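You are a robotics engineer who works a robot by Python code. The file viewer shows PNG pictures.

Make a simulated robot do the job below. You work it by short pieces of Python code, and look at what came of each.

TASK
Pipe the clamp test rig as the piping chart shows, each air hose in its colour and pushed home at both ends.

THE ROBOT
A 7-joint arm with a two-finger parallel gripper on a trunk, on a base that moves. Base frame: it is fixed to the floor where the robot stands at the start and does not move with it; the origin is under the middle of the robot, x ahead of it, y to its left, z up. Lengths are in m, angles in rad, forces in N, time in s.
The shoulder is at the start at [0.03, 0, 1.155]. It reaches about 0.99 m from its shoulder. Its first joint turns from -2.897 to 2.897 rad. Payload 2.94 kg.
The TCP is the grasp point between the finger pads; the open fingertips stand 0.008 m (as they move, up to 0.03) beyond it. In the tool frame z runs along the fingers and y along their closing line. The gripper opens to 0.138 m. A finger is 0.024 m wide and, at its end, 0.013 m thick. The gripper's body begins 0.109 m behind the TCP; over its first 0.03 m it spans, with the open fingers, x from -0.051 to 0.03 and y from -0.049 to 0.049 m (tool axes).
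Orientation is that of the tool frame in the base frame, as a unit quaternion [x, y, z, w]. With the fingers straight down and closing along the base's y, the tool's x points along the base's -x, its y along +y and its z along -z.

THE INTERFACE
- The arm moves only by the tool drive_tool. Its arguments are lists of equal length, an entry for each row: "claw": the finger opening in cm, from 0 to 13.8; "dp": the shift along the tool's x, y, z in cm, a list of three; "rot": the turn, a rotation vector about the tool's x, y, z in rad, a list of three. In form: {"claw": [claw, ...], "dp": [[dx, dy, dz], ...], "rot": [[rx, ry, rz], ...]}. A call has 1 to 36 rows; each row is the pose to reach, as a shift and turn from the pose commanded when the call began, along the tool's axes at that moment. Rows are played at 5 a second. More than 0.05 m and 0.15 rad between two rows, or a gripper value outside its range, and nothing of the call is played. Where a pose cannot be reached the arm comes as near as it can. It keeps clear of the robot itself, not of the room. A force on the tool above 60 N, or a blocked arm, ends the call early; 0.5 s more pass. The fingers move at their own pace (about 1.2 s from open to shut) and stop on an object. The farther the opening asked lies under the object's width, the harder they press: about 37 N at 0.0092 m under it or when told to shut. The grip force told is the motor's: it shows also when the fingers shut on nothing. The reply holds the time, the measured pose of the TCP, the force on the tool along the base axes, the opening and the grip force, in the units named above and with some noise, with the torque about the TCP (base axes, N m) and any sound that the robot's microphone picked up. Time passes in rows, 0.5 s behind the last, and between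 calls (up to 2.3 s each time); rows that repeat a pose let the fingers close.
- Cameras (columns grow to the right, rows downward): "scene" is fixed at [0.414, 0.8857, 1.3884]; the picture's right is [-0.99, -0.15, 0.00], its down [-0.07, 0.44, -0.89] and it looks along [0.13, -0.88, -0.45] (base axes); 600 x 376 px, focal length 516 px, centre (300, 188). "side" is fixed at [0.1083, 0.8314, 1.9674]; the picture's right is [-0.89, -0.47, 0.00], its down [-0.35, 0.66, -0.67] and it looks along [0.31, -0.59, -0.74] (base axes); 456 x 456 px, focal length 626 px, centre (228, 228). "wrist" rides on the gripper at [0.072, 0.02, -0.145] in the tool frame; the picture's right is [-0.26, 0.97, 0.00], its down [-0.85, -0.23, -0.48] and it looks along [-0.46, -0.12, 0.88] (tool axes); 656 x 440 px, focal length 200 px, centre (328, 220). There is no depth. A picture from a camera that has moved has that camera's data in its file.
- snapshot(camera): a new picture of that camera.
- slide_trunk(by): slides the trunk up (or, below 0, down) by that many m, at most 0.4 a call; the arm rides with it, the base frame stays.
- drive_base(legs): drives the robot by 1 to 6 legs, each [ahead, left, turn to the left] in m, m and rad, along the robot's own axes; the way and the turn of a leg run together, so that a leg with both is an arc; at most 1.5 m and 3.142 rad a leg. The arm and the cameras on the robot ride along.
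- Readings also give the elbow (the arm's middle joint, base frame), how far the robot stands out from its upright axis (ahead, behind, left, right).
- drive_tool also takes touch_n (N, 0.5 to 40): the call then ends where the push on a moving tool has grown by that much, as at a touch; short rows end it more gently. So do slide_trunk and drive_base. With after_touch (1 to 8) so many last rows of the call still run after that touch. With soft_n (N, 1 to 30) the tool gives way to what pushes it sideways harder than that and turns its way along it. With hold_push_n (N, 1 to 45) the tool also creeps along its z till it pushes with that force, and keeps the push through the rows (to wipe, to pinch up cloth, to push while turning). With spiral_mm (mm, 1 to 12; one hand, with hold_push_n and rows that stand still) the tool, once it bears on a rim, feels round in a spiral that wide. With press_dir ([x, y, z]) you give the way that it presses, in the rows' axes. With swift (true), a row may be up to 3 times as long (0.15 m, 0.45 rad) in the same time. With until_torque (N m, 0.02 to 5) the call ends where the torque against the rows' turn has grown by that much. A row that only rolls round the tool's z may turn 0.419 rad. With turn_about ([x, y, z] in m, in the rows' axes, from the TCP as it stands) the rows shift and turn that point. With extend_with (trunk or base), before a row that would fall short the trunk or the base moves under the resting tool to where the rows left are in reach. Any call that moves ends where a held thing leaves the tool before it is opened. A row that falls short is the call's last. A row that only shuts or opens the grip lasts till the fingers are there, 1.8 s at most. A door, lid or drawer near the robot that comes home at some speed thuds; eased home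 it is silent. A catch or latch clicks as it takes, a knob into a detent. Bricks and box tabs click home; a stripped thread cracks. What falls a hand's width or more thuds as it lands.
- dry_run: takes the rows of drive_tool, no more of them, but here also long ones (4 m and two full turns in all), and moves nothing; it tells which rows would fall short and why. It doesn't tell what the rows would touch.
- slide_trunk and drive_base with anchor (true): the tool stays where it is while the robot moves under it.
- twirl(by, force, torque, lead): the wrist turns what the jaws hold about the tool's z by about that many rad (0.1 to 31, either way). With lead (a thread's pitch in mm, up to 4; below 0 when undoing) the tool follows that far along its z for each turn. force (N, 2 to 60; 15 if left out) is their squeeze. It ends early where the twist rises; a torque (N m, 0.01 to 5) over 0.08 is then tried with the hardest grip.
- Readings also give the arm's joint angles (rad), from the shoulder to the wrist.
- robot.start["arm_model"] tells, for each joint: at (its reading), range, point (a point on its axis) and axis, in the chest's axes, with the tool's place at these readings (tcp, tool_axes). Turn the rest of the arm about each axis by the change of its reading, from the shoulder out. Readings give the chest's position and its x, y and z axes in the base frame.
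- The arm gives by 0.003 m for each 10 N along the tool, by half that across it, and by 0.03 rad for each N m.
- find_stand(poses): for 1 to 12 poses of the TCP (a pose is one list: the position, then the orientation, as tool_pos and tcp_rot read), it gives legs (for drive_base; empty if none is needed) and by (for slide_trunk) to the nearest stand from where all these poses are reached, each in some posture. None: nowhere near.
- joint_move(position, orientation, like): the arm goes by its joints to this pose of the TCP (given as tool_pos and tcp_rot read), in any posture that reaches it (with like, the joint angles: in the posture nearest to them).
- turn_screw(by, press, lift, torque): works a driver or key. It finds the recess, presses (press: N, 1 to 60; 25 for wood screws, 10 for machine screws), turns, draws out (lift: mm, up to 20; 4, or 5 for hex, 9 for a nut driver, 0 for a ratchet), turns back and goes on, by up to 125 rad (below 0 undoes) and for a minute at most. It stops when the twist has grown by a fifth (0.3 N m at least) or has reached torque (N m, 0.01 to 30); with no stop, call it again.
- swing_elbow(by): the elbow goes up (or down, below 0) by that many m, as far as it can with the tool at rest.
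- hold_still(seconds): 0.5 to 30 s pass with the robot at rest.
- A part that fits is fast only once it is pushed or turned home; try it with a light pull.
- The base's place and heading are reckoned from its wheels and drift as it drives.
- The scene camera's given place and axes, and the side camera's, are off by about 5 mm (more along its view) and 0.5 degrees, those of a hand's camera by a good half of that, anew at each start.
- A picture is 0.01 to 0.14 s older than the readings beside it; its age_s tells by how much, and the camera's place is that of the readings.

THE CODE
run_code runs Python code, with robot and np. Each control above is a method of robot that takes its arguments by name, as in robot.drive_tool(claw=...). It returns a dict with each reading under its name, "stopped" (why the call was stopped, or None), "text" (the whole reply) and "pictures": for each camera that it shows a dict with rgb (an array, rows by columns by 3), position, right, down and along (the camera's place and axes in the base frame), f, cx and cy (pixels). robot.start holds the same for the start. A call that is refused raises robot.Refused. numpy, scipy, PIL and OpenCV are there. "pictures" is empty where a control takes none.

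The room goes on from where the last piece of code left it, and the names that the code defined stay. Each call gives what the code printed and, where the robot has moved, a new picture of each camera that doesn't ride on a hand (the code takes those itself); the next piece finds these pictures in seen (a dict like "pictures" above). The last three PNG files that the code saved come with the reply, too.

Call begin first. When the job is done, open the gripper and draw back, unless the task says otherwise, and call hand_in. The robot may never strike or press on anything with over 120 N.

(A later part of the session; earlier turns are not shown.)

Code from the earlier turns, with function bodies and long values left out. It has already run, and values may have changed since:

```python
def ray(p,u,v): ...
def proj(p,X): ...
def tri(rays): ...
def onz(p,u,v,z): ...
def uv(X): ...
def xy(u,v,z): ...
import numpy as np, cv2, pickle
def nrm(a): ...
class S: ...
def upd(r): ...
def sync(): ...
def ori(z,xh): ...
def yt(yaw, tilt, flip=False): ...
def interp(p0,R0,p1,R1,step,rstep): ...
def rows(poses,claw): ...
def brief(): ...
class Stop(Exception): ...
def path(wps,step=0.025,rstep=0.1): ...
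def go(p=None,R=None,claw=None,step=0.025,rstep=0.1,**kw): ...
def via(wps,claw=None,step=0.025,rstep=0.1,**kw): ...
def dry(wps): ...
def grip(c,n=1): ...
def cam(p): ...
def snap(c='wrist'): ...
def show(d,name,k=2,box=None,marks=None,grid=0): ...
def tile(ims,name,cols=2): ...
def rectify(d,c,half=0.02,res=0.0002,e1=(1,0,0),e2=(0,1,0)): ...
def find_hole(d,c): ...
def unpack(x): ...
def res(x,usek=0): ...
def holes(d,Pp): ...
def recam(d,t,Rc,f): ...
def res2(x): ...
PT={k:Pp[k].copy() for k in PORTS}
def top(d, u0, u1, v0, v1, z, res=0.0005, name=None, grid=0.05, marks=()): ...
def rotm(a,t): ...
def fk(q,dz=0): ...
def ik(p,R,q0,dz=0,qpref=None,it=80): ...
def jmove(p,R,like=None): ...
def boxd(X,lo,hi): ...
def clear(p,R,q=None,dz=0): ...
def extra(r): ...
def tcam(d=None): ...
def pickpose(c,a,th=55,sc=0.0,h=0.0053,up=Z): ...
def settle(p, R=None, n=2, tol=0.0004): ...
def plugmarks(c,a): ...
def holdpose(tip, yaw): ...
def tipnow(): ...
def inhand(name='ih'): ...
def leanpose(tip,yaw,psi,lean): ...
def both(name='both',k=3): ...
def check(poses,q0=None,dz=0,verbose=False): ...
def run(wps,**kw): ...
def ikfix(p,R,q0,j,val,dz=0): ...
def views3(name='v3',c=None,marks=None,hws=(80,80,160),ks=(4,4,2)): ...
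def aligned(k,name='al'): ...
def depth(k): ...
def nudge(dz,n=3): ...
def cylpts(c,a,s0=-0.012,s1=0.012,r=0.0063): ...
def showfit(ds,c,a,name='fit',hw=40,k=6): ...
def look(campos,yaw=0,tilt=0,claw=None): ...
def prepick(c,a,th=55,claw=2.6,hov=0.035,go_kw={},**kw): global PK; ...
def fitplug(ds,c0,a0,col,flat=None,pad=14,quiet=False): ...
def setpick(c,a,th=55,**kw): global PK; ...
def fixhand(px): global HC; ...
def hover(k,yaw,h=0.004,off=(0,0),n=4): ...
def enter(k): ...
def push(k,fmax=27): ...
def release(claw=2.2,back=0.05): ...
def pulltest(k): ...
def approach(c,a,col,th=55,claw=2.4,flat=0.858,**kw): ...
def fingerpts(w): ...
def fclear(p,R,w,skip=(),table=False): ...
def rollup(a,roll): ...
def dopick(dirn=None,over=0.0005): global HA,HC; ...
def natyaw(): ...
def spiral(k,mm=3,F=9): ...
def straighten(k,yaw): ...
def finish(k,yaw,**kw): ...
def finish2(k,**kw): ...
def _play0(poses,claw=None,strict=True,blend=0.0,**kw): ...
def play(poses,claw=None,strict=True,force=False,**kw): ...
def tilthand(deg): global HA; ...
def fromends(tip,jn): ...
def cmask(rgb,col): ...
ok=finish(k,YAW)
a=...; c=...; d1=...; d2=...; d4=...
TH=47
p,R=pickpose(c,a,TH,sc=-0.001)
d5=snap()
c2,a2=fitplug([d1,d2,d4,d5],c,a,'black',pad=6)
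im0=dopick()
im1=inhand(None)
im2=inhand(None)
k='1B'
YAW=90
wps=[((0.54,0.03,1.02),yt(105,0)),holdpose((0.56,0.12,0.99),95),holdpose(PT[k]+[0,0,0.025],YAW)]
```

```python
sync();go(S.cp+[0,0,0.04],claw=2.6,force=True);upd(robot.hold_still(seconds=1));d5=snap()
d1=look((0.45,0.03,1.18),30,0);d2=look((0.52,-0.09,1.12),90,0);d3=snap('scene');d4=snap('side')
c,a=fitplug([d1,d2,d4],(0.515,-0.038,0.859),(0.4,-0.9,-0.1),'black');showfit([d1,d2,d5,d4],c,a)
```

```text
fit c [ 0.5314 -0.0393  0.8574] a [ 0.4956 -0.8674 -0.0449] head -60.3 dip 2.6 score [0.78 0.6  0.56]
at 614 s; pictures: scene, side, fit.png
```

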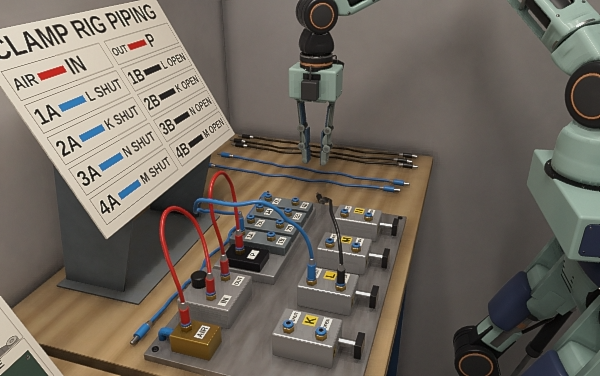

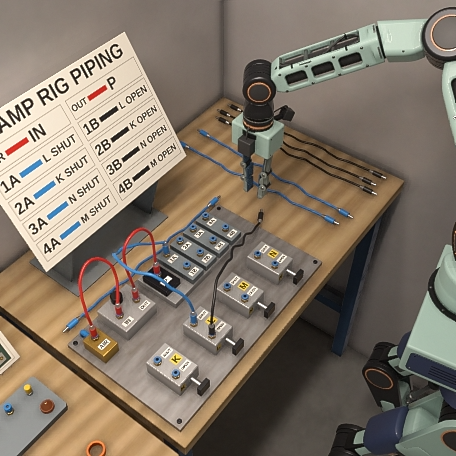

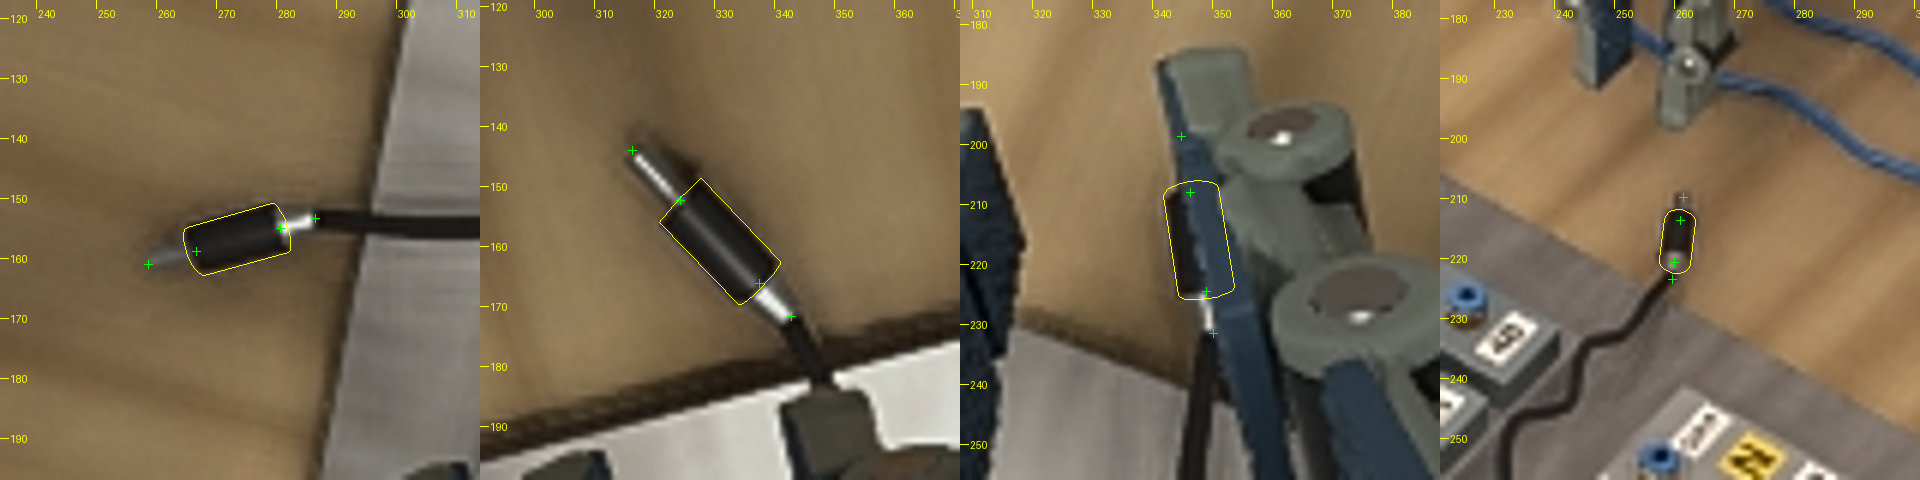

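```python
a=nrm(a*[1,1,0]);c[2]=0.858
p,R=pickpose(c,a,48,sc=0.0);print(fclear(p,R,0.025,table=True))
run([(p+[0,0,0.12],R)],claw=2.5)
go(p+[0,0,0.035],force=True,step=0.015);upd(robot.hold_still(seconds=0.5));d5=snap()
c2,a2=fitplug([d5],c,a,'black',flat=0.858,pad=6)
setpick((c+c2)/2,a,48,sc=0.0)
im0=dopick(over=0.004);im1=inhand(None)
go(S.cp+[0,0.003,0.012],step=0.004,force=True);upd(robot.hold_still(seconds=3));print(brief());im2=inhand(None);tile([im0,im1,im2],'ih',3)
```

```text
(0.0083, 0, 0.8527)
chk {} err 0.0 minJ6 1.15 minJ2 0.68 lim 0.5 elbow v -0.16 q [ 0.52  0.68  0.86  2.07 -1.52  1.31 -0.68]
p=[ 0.5265 -0.031   0.9981] w=0.0249 g=0.0 F=[-0.2  0.6  1. ] q=[ 0.52  0.68  0.86  2.08 -1.53  1.31 -0.68] elbow [ 0.27 -0.06  1.42]
fit c [ 0.5317 -0.0385  0.858 ] a [ 0.49   -0.8717  0.    ] head -60.7 dip -0.0 score [0.9]
down [0.002  0.0013 0.0002]
p=[ 0.528  -0.0281  0.8789] w=0.0129 g=36.9 F=[-0.5  0.2 -0.1] q=[ 0.4   0.96  0.7   2.03 -1.75  1.32 -0.45]
in hand [-0.0081  0.0023  0.0222] [0.6679 0.0047 0.7443]
p=[ 0.5282 -0.0256  0.8909] w=0.0129 g=36.7 F=[ 0.  -0.3  0.5] q=[ 0.41  0.93  0.71  2.04 -1.72  1.32 -0.47]
at 628 s; pictures: scene, side, ih.png
```

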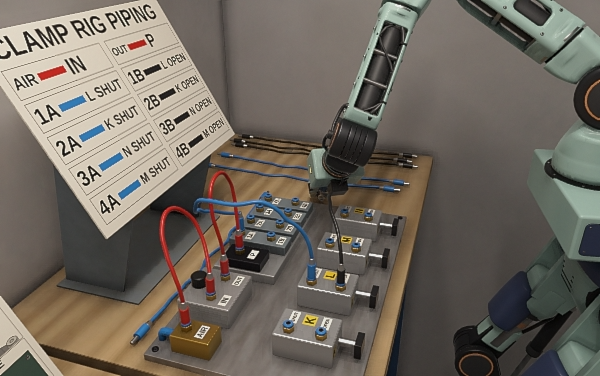

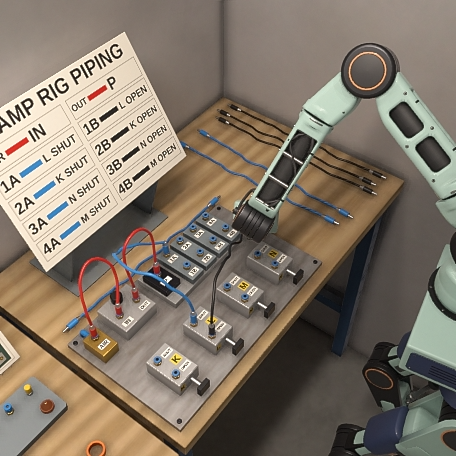

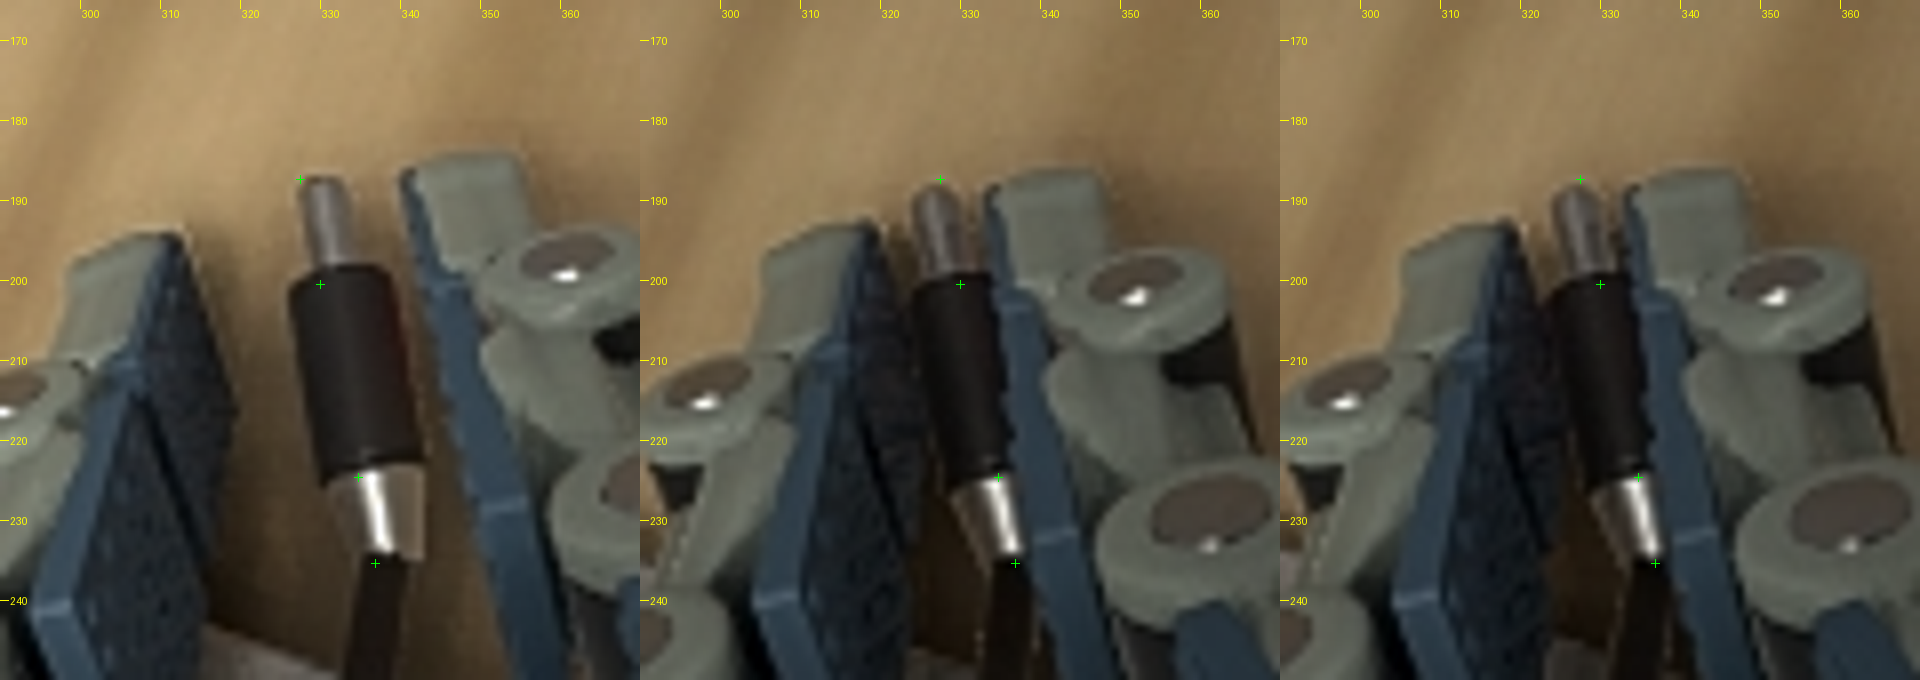

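```python
fixhand((327.0,188.2))
k='1B';YAW=85
go(S.cp+[0,0.012,0.04],step=0.01,force=True)
wps=[((0.54,0.03,1.02),yt(100,0)),holdpose((0.565,0.12,0.99),88),holdpose(PT[k]+[0,0,0.025],YAW)]
run(wps,step=0.012,rstep=0.06);hover(k,YAW)
d=aligned(k);both('b1',2)
```

```text
HC [-0.0086 -0.0001  0.0219]
chk {'rig': 0.041} err 0.0 minJ6 0.72 minJ2 0.75 lim 0.55 elbow v -0.25 q [ 0.96  1.18  1.27  1.76 -0.55  0.72 -1.05]
p=[0.5497 0.1914 0.9727] w=0.0128 g=36.8 F=[-0.3 -0.7 -0.6] q=[ 0.97  1.2   1.29  1.76 -0.59  0.73 -1.02] elbow [ 0.29 -0.22  1.28]
hover tip-port [-0.  -0.7  3.7] mm axis [-0.1  0.1] F=[-0.7  0.5 -0.1]
at 642 s; pictures: scene, side, al.png, b1.png
```

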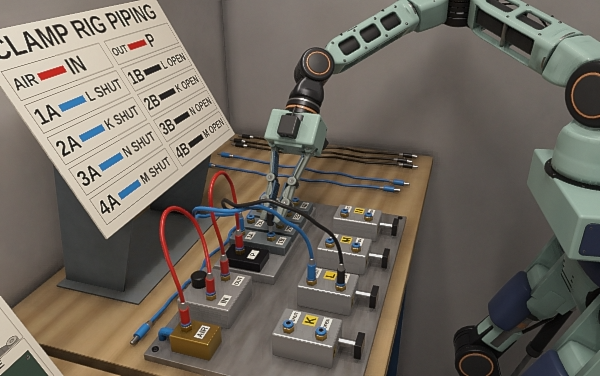

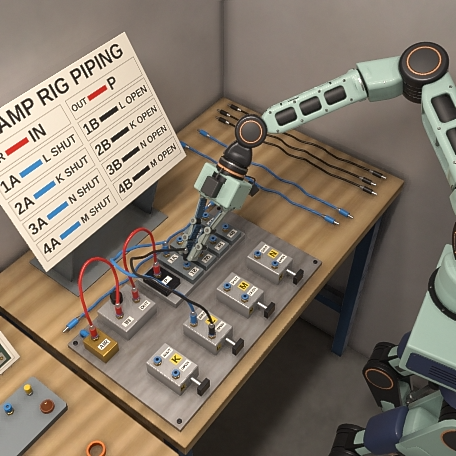

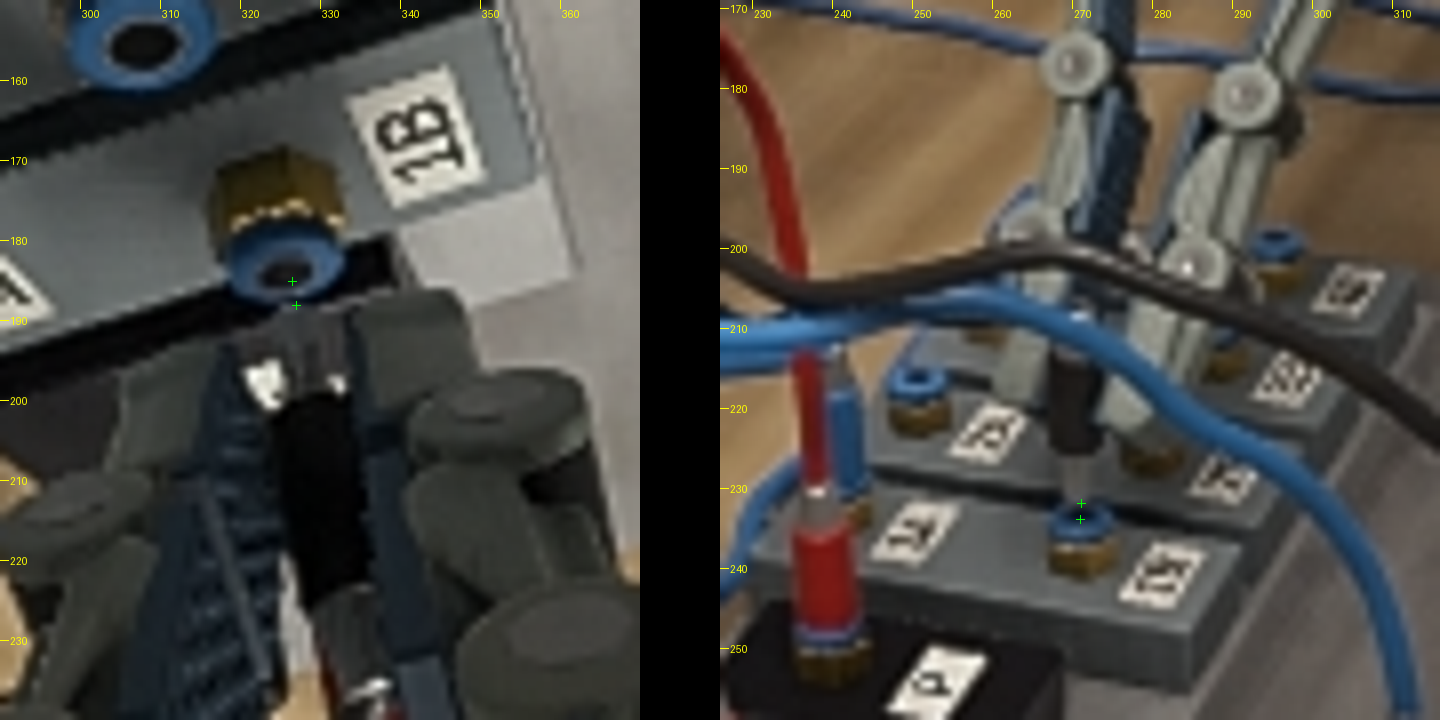

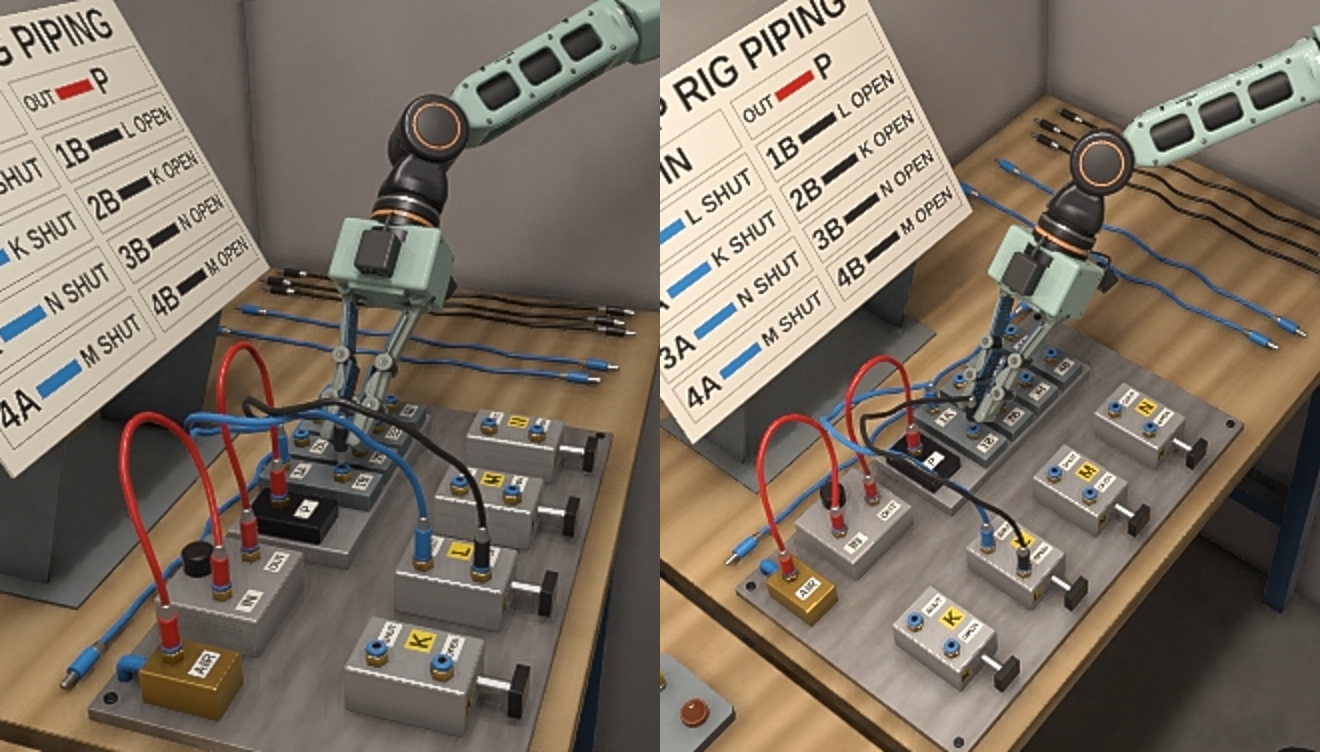

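```python
ok=finish(k,YAW)
if ok:
    go(S.cp+[-0.01,-0.03,0.03],force=True)
    def elbowup(p,R,pref=None):
        q,e=ik(p,R,S.q,0,np.array([0,0.5,0,1.7,0,0.9,0]) if pref is None else pref)
        w,_,_,_=check([fk(S.q+(q-S.q)*t)[:2] for t in np.linspace(0.1,1,6)]);print('elbowup',np.round(q,2),round(e,4),{k_:round(float(v),3) for k_,v in w.items() if v<0.06})
        if min(w.values())<0.02: raise Stop('path')
        jmove(p,R,q);print(brief(),np.round(uv(S.r['elbow']),2))
    run([((0.52,0.03,1.10),yt(50,15))])
    elbowup(np.array((0.52,-0.02,1.10)),yt(20,0))
both('b1',2)
```

```text
enter tip-port [ 0.   0.4 -2.4] mm axis [-0.2 -0. ] F=[ 0.2 -0.7  0.1]
ON RIM
spiral tip-port [ 0.1 -0.7 -9.4] mm axis [0.2 1.9] F=[0.9 0.7 0. ] the tool went since the first touch: [-0.0001, -0.0012, -0.0077] | stopped in row 3: it sank and bears again, or is held from two sides; the commanded pose is now the measured one stopped in row 3: it sank and bears again, or is held from two sides; the commanded pose is now the measured one
straight tip-port [ -0.7   0.1 -10.3] mm axis [-0.  -0.1] F=[0.3 1.  1.3]
   tip-port [  0.3  -1.1 -11.1] mm axis [0.  0.7] F=[-2.3 -1.8 16.5] 
   tip-port [ -0.9  -1.  -13.7] mm axis [-0.   0.6] F=[-2.1 -2.5 15.3] heard: snap
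bottom tip-port [ -0.9  -1.  -13.7] mm axis [0.  0.8] F=[-2.6 -2.3 18.1] SNAP
pull [-2.51, -0.11, -6.37] moved -0.0 
reseat tip-port [ -1.   -1.  -13.8] mm axis [0.1 0.5] F=[-2.2 -3.4 15.2] 
1B done
chk {} err 0.0 minJ6 0.81 minJ2 0.55 lim 0.7 elbow v -0.25 q [ 1.19  0.55  1.29  1.81 -0.43  0.98 -0.51]
p=[0.5188 0.0319 1.1018] w=0.0216 g=0.0 F=[-0.5 -0.3  0.1] q=[ 1.2   0.56  1.3   1.81 -0.44  0.99 -0.51] elbow [ 0.16 -0.15  1.45]
elbowup [ 0.19  0.35 -0.02  1.63  0.01  1.16 -0.4 ] 0.0 {}
p=[ 0.5205 -0.02    1.0997] w=0.0216 g=0.0 F=[-0.2 -0.   0.5] q=[ 0.22  0.35  0.    1.63 -0.    1.16 -0.4 ] [ 0.18 -0.    1.48]
at 664 s; pictures: scene, side, b1.png
```

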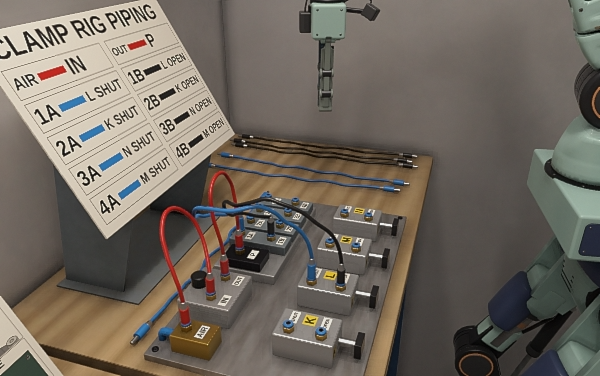

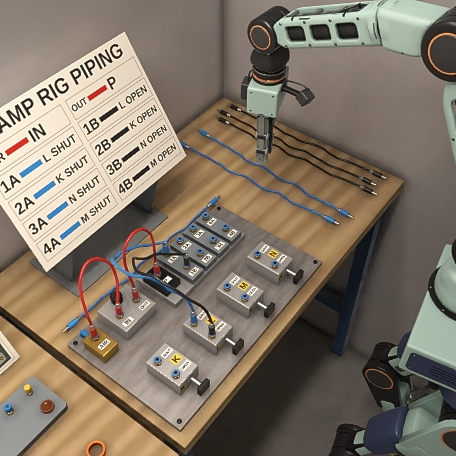

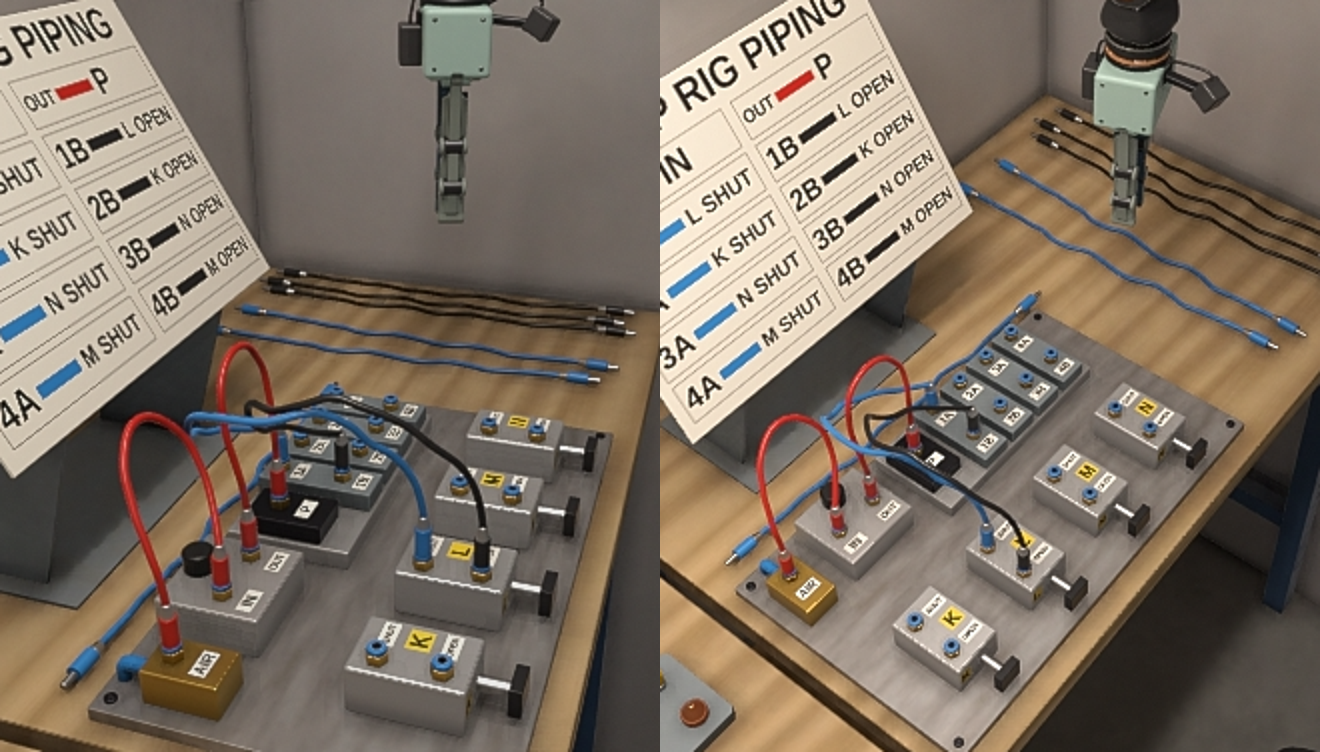

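```python
c=np.array((0.3765,-0.172,0.858));a=nrm((-1,0.09,0))
p,R=pickpose(c,a)
run([((0.45,-0.12,1.03),yt(0,-20)),(p+[0,0,0.07],R)])
d=approach(c,a,'blue',claw=2.4)
```

```text
chk {} err 0.0 minJ6 1.19 minJ2 0.37 lim 0.22 elbow v -0.08 q [ 0.39  1.05 -0.18  1.24 -0.09  1.78 -0.27]
p=[ 0.391  -0.172   0.9472] w=0.0216 g=0.1 F=[-0.3 -1.  -0.7] q=[ 0.39  1.05 -0.18  1.24 -0.1   1.79 -0.27] elbow [ 0.35 -0.07  1.3 ]
p=[ 0.3896 -0.1739  0.9111] w=0.024 g=0.0 F=[ 0.7 -0.1  0.5] q=[ 0.39  1.12 -0.17  1.22 -0.09  1.74 -0.26]
fit c [ 0.3768 -0.1734  0.858 ] a [-0.9974  0.0714  0.    ] head 175.9 dip -0.0 score [0.72]
at 668 s; pictures: scene, side, pre.png
```

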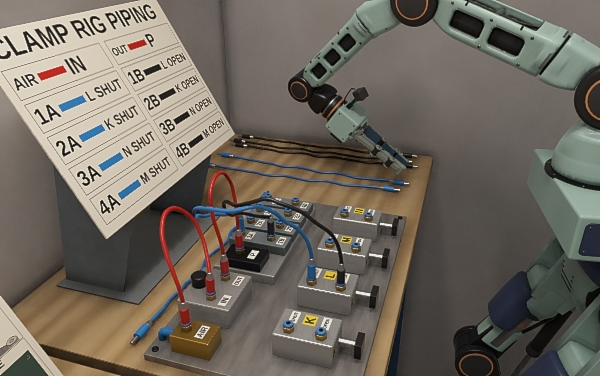

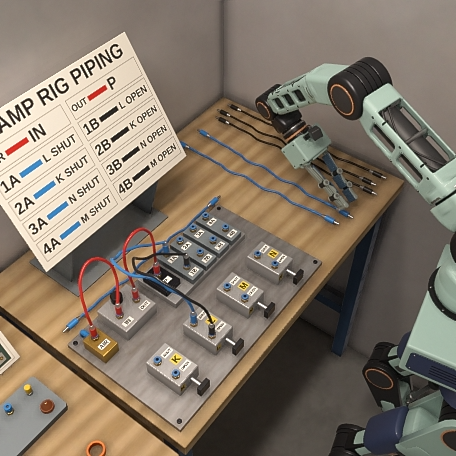

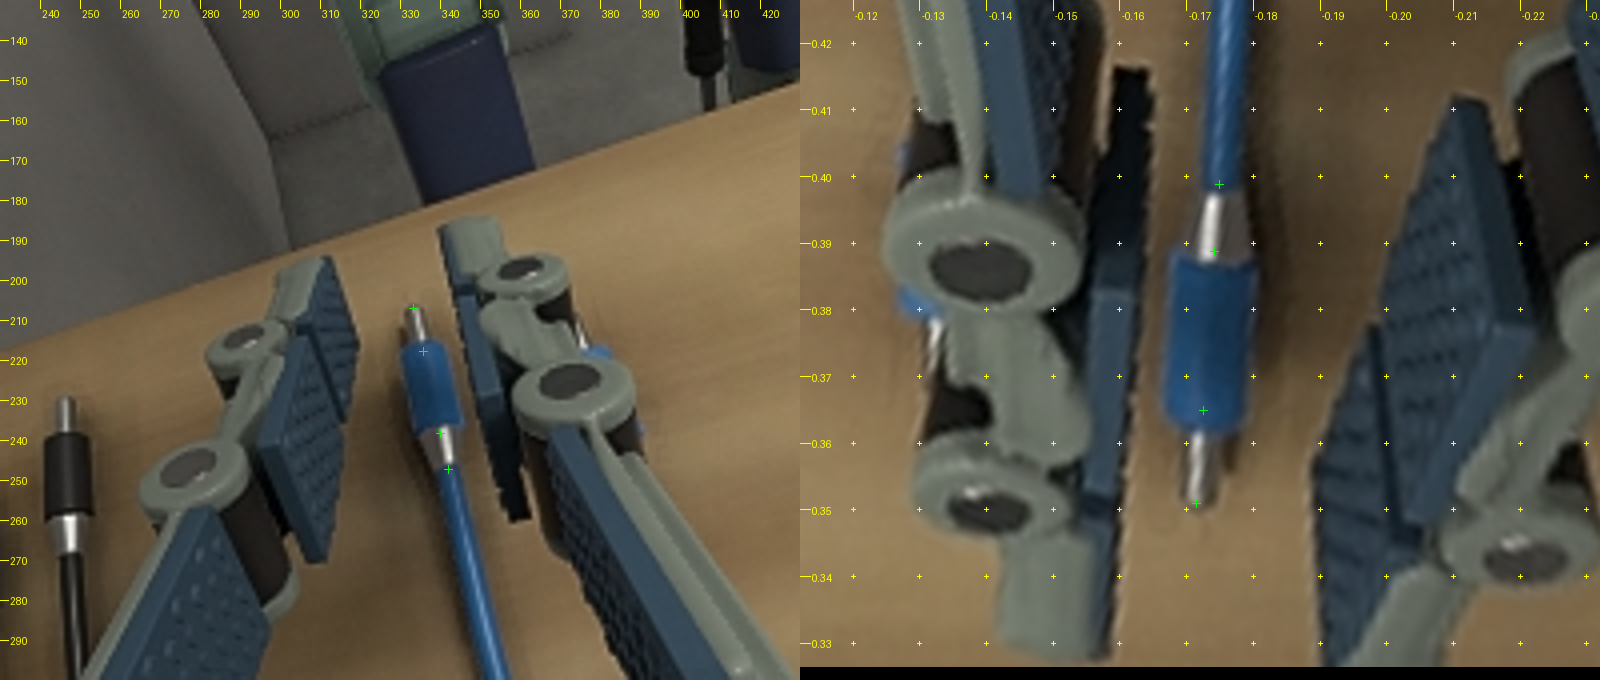

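```python
def liftcheck():
    go(S.cp+[0,0,0.012],step=0.004,force=True);upd(robot.hold_still(seconds=1.5))
    if S.w<0.011: raise Stop('lost '+brief())
im0=dopick(over=0.003);im1=inhand(None);liftcheck()
go(S.cp+[0,0,0.02],step=0.01)
wps=[((0.42,-0.17,1.02),yt(180,30,True)),((0.45,-0.17,1.17),yt(0,-15)),((0.44,-0.17,1.31),yt(0,-8))]
run(wps,step=0.015,rstep=0.07);upd(robot.hold_still(seconds=1))
run([((0.42,-0.12,1.31),yt(-70,-8))],step=0.01,rstep=0.05);upd(robot.hold_still(seconds=3))
im2=inhand(None);tile([im0,im1,im2],'ih',3);ds=views3('v3',(0.47,-0.23,0.92))
```

```text
down [ 0.0007  0.0021 -0.001 ]
p=[ 0.3914 -0.1722  0.8762] w=0.0133 g=36.9 F=[-0.2 -0.6  0.4] q=[ 0.39  1.19 -0.16  1.18 -0.09  1.7  -0.26]
in hand [-0.0067 -0.0022  0.0222] [ 0.573  -0.001   0.8196]
chk {} err 0.0 minJ6 1.48 minJ2 0.31 lim 0.14 elbow v -0.07 q [ 0.43  0.31 -0.16  1.09 -0.01  1.87 -0.42]
p=[ 0.4401 -0.1691  1.3098] w=0.0133 g=36.8 F=[ 0.7 -0.1 -0.3] q=[ 0.42  0.31 -0.16  1.1  -0.01  1.87 -0.42] elbow [ 0.16 -0.04  1.49]
chk {} err 0.0 minJ6 1.79 minJ2 0.16 lim 0.13 elbow v -0.04 q [ 0.3   0.16 -0.29  1.29  0.15  1.79  0.82]
p=[ 0.4198 -0.1209  1.3086] w=0.0133 g=36.6 F=[ 0.1 -0.7 -0.2] q=[ 0.3   0.16 -0.28  1.3   0.15  1.78  0.82] elbow [ 0.12 -0.02  1.5 ]
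at 694 s; pictures: scene, side, ih.png, v3.png
```

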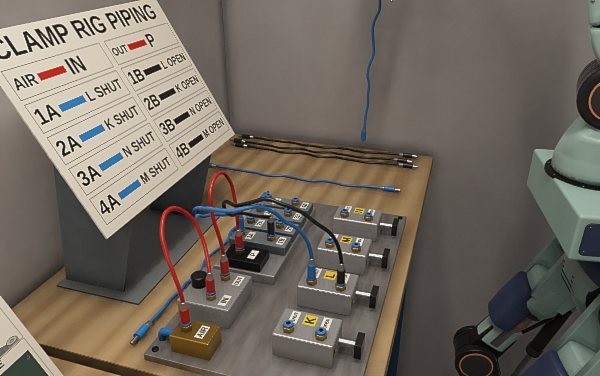

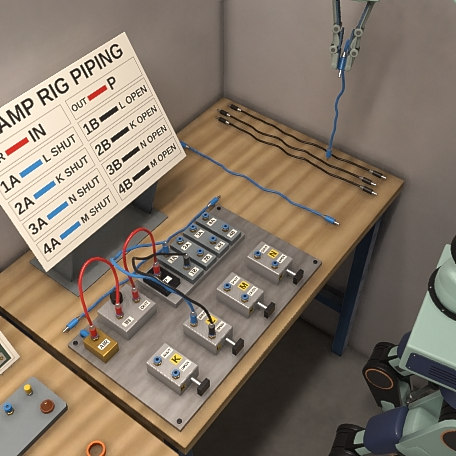

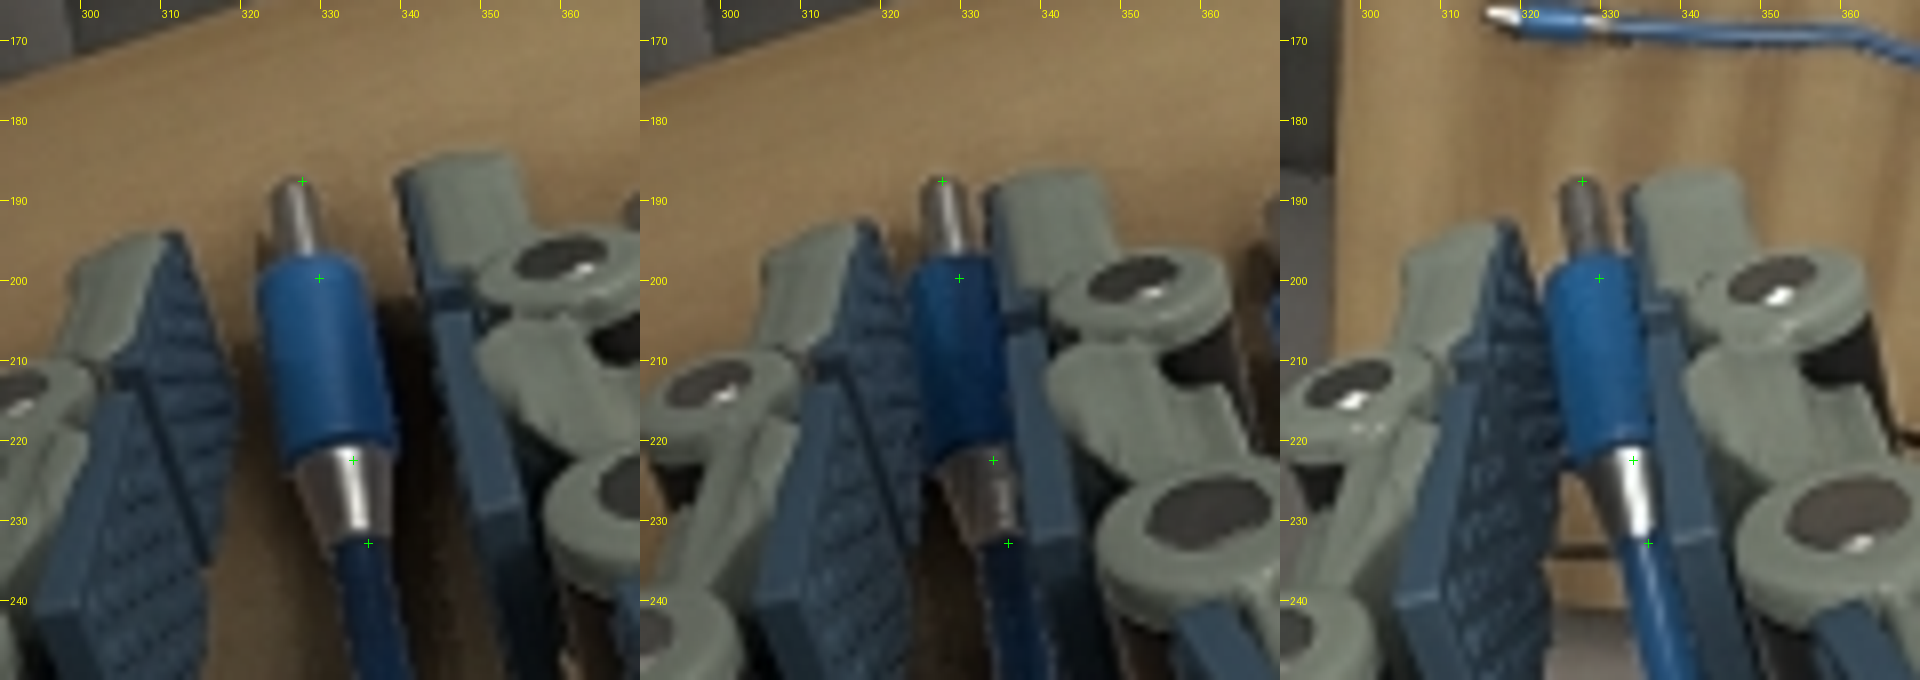

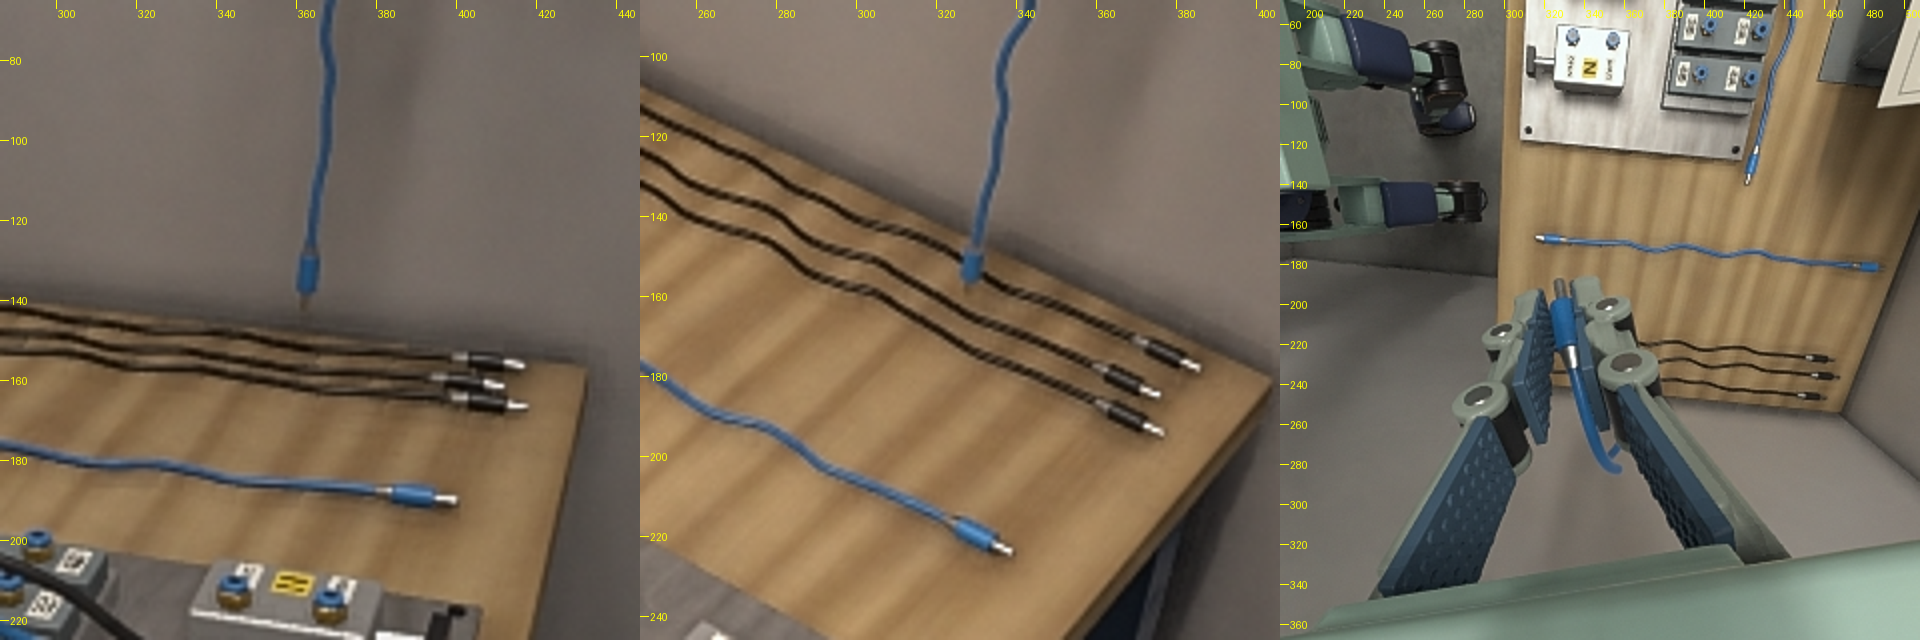

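```python
FT,e=tri([ray(ds[0],361.8,143),ray(ds[1],327.6,159.5)]);print(FT,e,FT-S.p)
fixhand((327.7,187.2))
k='2A';YAW=10
p0=S.p+np.array((0.47,-0.25,0.85))-FT;print(p0)
wps=[(p0+[0,0,0.02],None),(p0,None),((0.50,0.0,1.22),yt(-75,0)),((0.56,0.08,1.14),yt(-35,5)),holdpose((0.60,0.15,0.99),5),holdpose(PT[k]+[0,0,0.025],YAW)]
print(fclear(*holdpose(PT[k]+[0,0,-0.016],YAW),0.022,skip=(k,)))
run(wps,step=0.012,rstep=0.06);hover(k,YAW)
d=aligned(k);both('b1',2)
```

```text
[ 0.4846 -0.2621  0.9114] [0.0007109898533389193, 0.0007109898533391505] [ 0.0652 -0.1415 -0.3981]
HC [-0.0062  0.0005  0.0225]
[ 0.4048 -0.1085  1.2481]
(0.0117, 7, 0.9082)
chk {} err 0.0 minJ6 0.05 minJ2 0.09 lim 0.29 elbow v -0.01 q [-0.26  0.47 -0.13  2.03 -0.59  0.05  0.73]
p=[0.5917 0.1622 0.9779] w=0.0133 g=37.2 F=[ 0.4 -1.4 -0.2] q=[-0.25  0.47 -0.12  2.03 -0.56  0.05  0.7 ] elbow [0.21 0.08 1.46]
hover tip-port [-0.1 -0.2  3.2] mm axis [-0.1 -0.2] F=[-0.4  0.5 -0.6]
at 712 s; pictures: scene, side, al.png, b1.png
```

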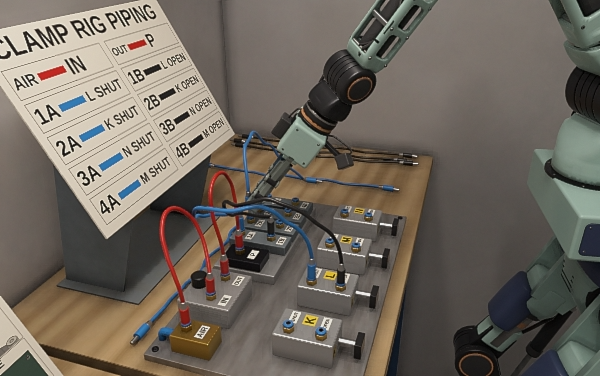

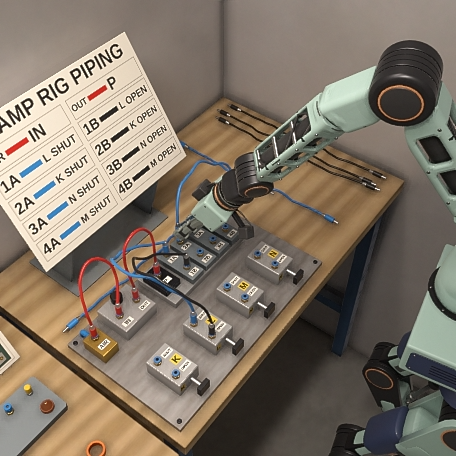

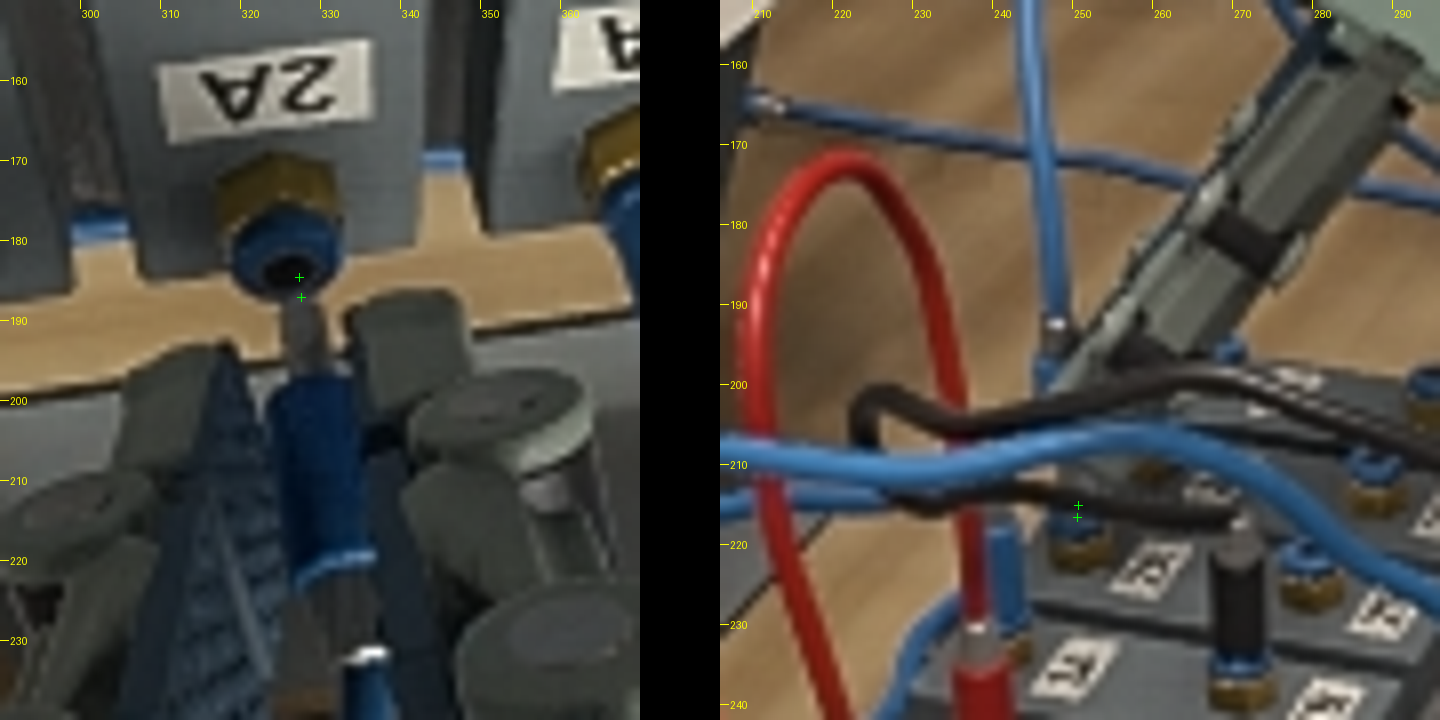

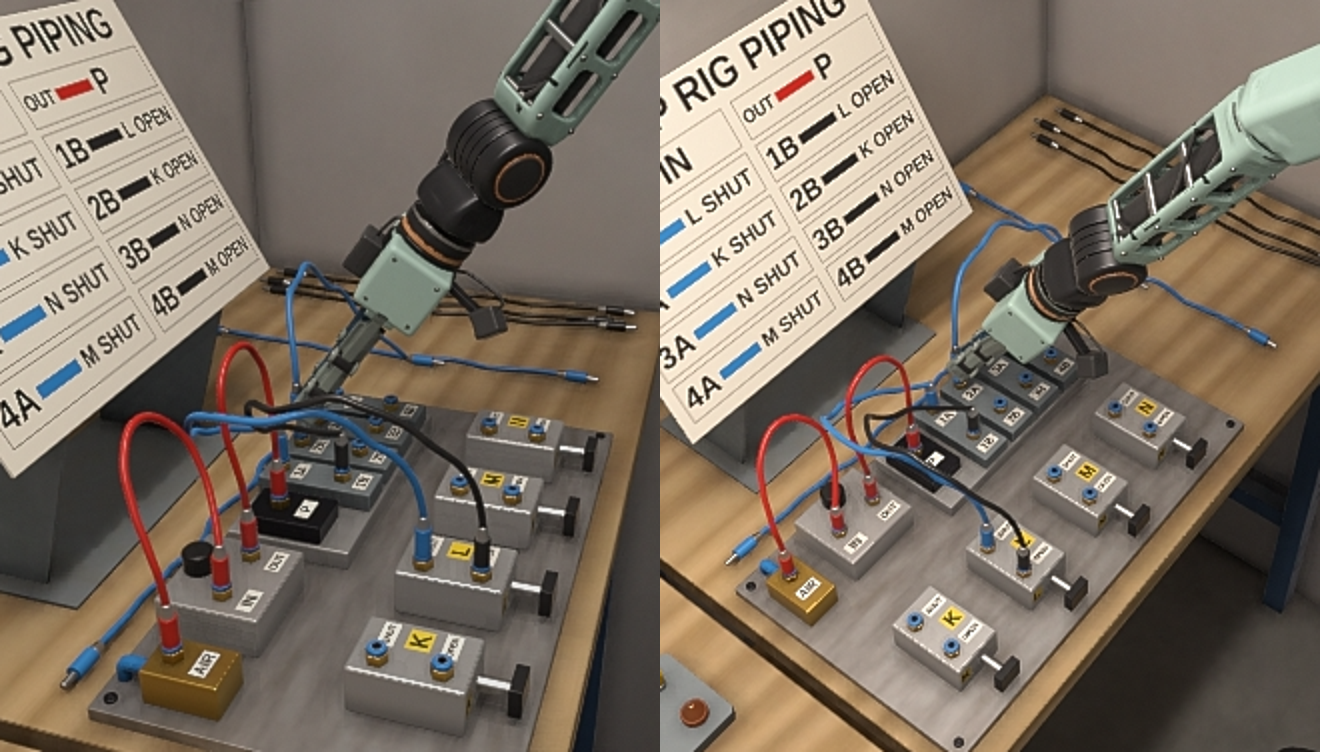

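```python
def visoff(d,k,px=None):
    if px is None:
        im,X=rectify(d,PT[k],0.009);f=im.astype(float);v=f.max(2)+0.5*(f[...,2]-f[...,0])
        v=cv2.GaussianBlur(v,(0,0),2);best=None;g=(np.arange(im.shape[0])-(im.shape[0]-1)/2)*0.0002;A,B=np.meshgrid(g,g)
        for dx in np.arange(-0.003,0.0031,0.0002):
            for dy in np.arange(-0.003,0.0031,0.0002):
                r=np.hypot(A-dx,B-dy);s=np.median(v[(r>0.0047)&(r<0.006)])-v[r<0.0034].mean()
                if best is None or s>best[0]: best=(s,dx,dy)
        e=np.array(best[1:]);print('hole contrast',round(best[0],1))
    else: e=(onz(d,px[0],px[1],PT[k][2])-PT[k])[:2]
    h=nrm((PT[k]-d['position'])[:2]);e=e-0.6*h*(e@h);print('vis offset mm',np.round(e*1000,1));return e
off=visoff(d,k);off=visoff(d,k,(325.9,183.8))
hover(k,YAW,0.003,off)
ok=finish(k,YAW)
if ok:
    run([(S.cp+[-0.02,-0.01,0.06],None),((0.46,0.08,1.16),yt(10,0))])
    d1=look((0.46,-0.08,1.20),10,0);d2=look((0.52,-0.22,1.13),30,0);d3=snap('scene');d4=snap('side')
    tile([top(d1,0.35,0.85,-0.36,0.1,0.858,0.0005,grid=0.02),top(d2,0.35,0.85,-0.36,0.1,0.858,0.0005,grid=0.02)],'t');both('b1',2)
```

```text
hole contrast 47.9
vis offset mm [-0.2 -1.4]
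vis offset mm [-0.6 -1.4]
hover tip-port [-0.7 -1.2  4.6] mm axis [-0.1 -0.2] F=[ 0.7  0.1 -0.4]
enter tip-port [-3.4  0.9 -2.3] mm axis [-0. -0.] F=[-0.8  1.8 -0.5]
ON RIM
spiral tip-port [  0.9   0.9 -11.8] mm axis [0.8 0.1] F=[-3.8  0.2  2.8] the tool went since the first touch: [0.0015, 0.0003, -0.0056] | stopped in row 3: it sank and bears again, or is held from two sides; the commanded pose is now the measured one stopped in row 3: it sank and bears again, or is held from two sides; the commanded pose is now the measured one
straight tip-port [  0.7   0.9 -11.8] mm axis [-0.1 -0.2] F=[-3.4 -1.5  2.5]
   tip-port [  1.3   0.8 -12. ] mm axis [0.8 0.1] F=[-6.6 -1.1 17.9] 
   tip-port [  0.8   0.  -11.2] mm axis [1.5 0.3] F=[-6.3 -2.2 25. ] 
   tip-port [  0.9  -0.1 -15.2] mm axis [1.3 0.2] F=[-7.5 -1.  22.8] heard: snap
bottom tip-port [  0.8  -0.1 -15.4] mm axis [1.5 0.3] F=[-8.3 -0.8 25.7] SNAP
pull [-2.68, -0.75, -5.3] moved 0.1 
reseat tip-port [  0.1  -0.2 -15.4] mm axis [ 0.6 -0.1] F=[-7.7 -3.8 14.3] 
2A done
chk {} err 0.0 minJ6 0.05 minJ2 0.14 lim 0.4 elbow v 0.01 q [ 0.25  0.17  0.3   1.71 -0.05  1.27  0.04]
p=[0.4599 0.0796 1.1607] w=0.0216 g=0.0 F=[ 0.3 -0.6  0.5] q=[ 0.18  0.17  0.22  1.7  -0.04  1.27  0.03] elbow [0.12 0.01 1.5 ]
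at 747 s; pictures: scene, side, t.png, b1.png
```

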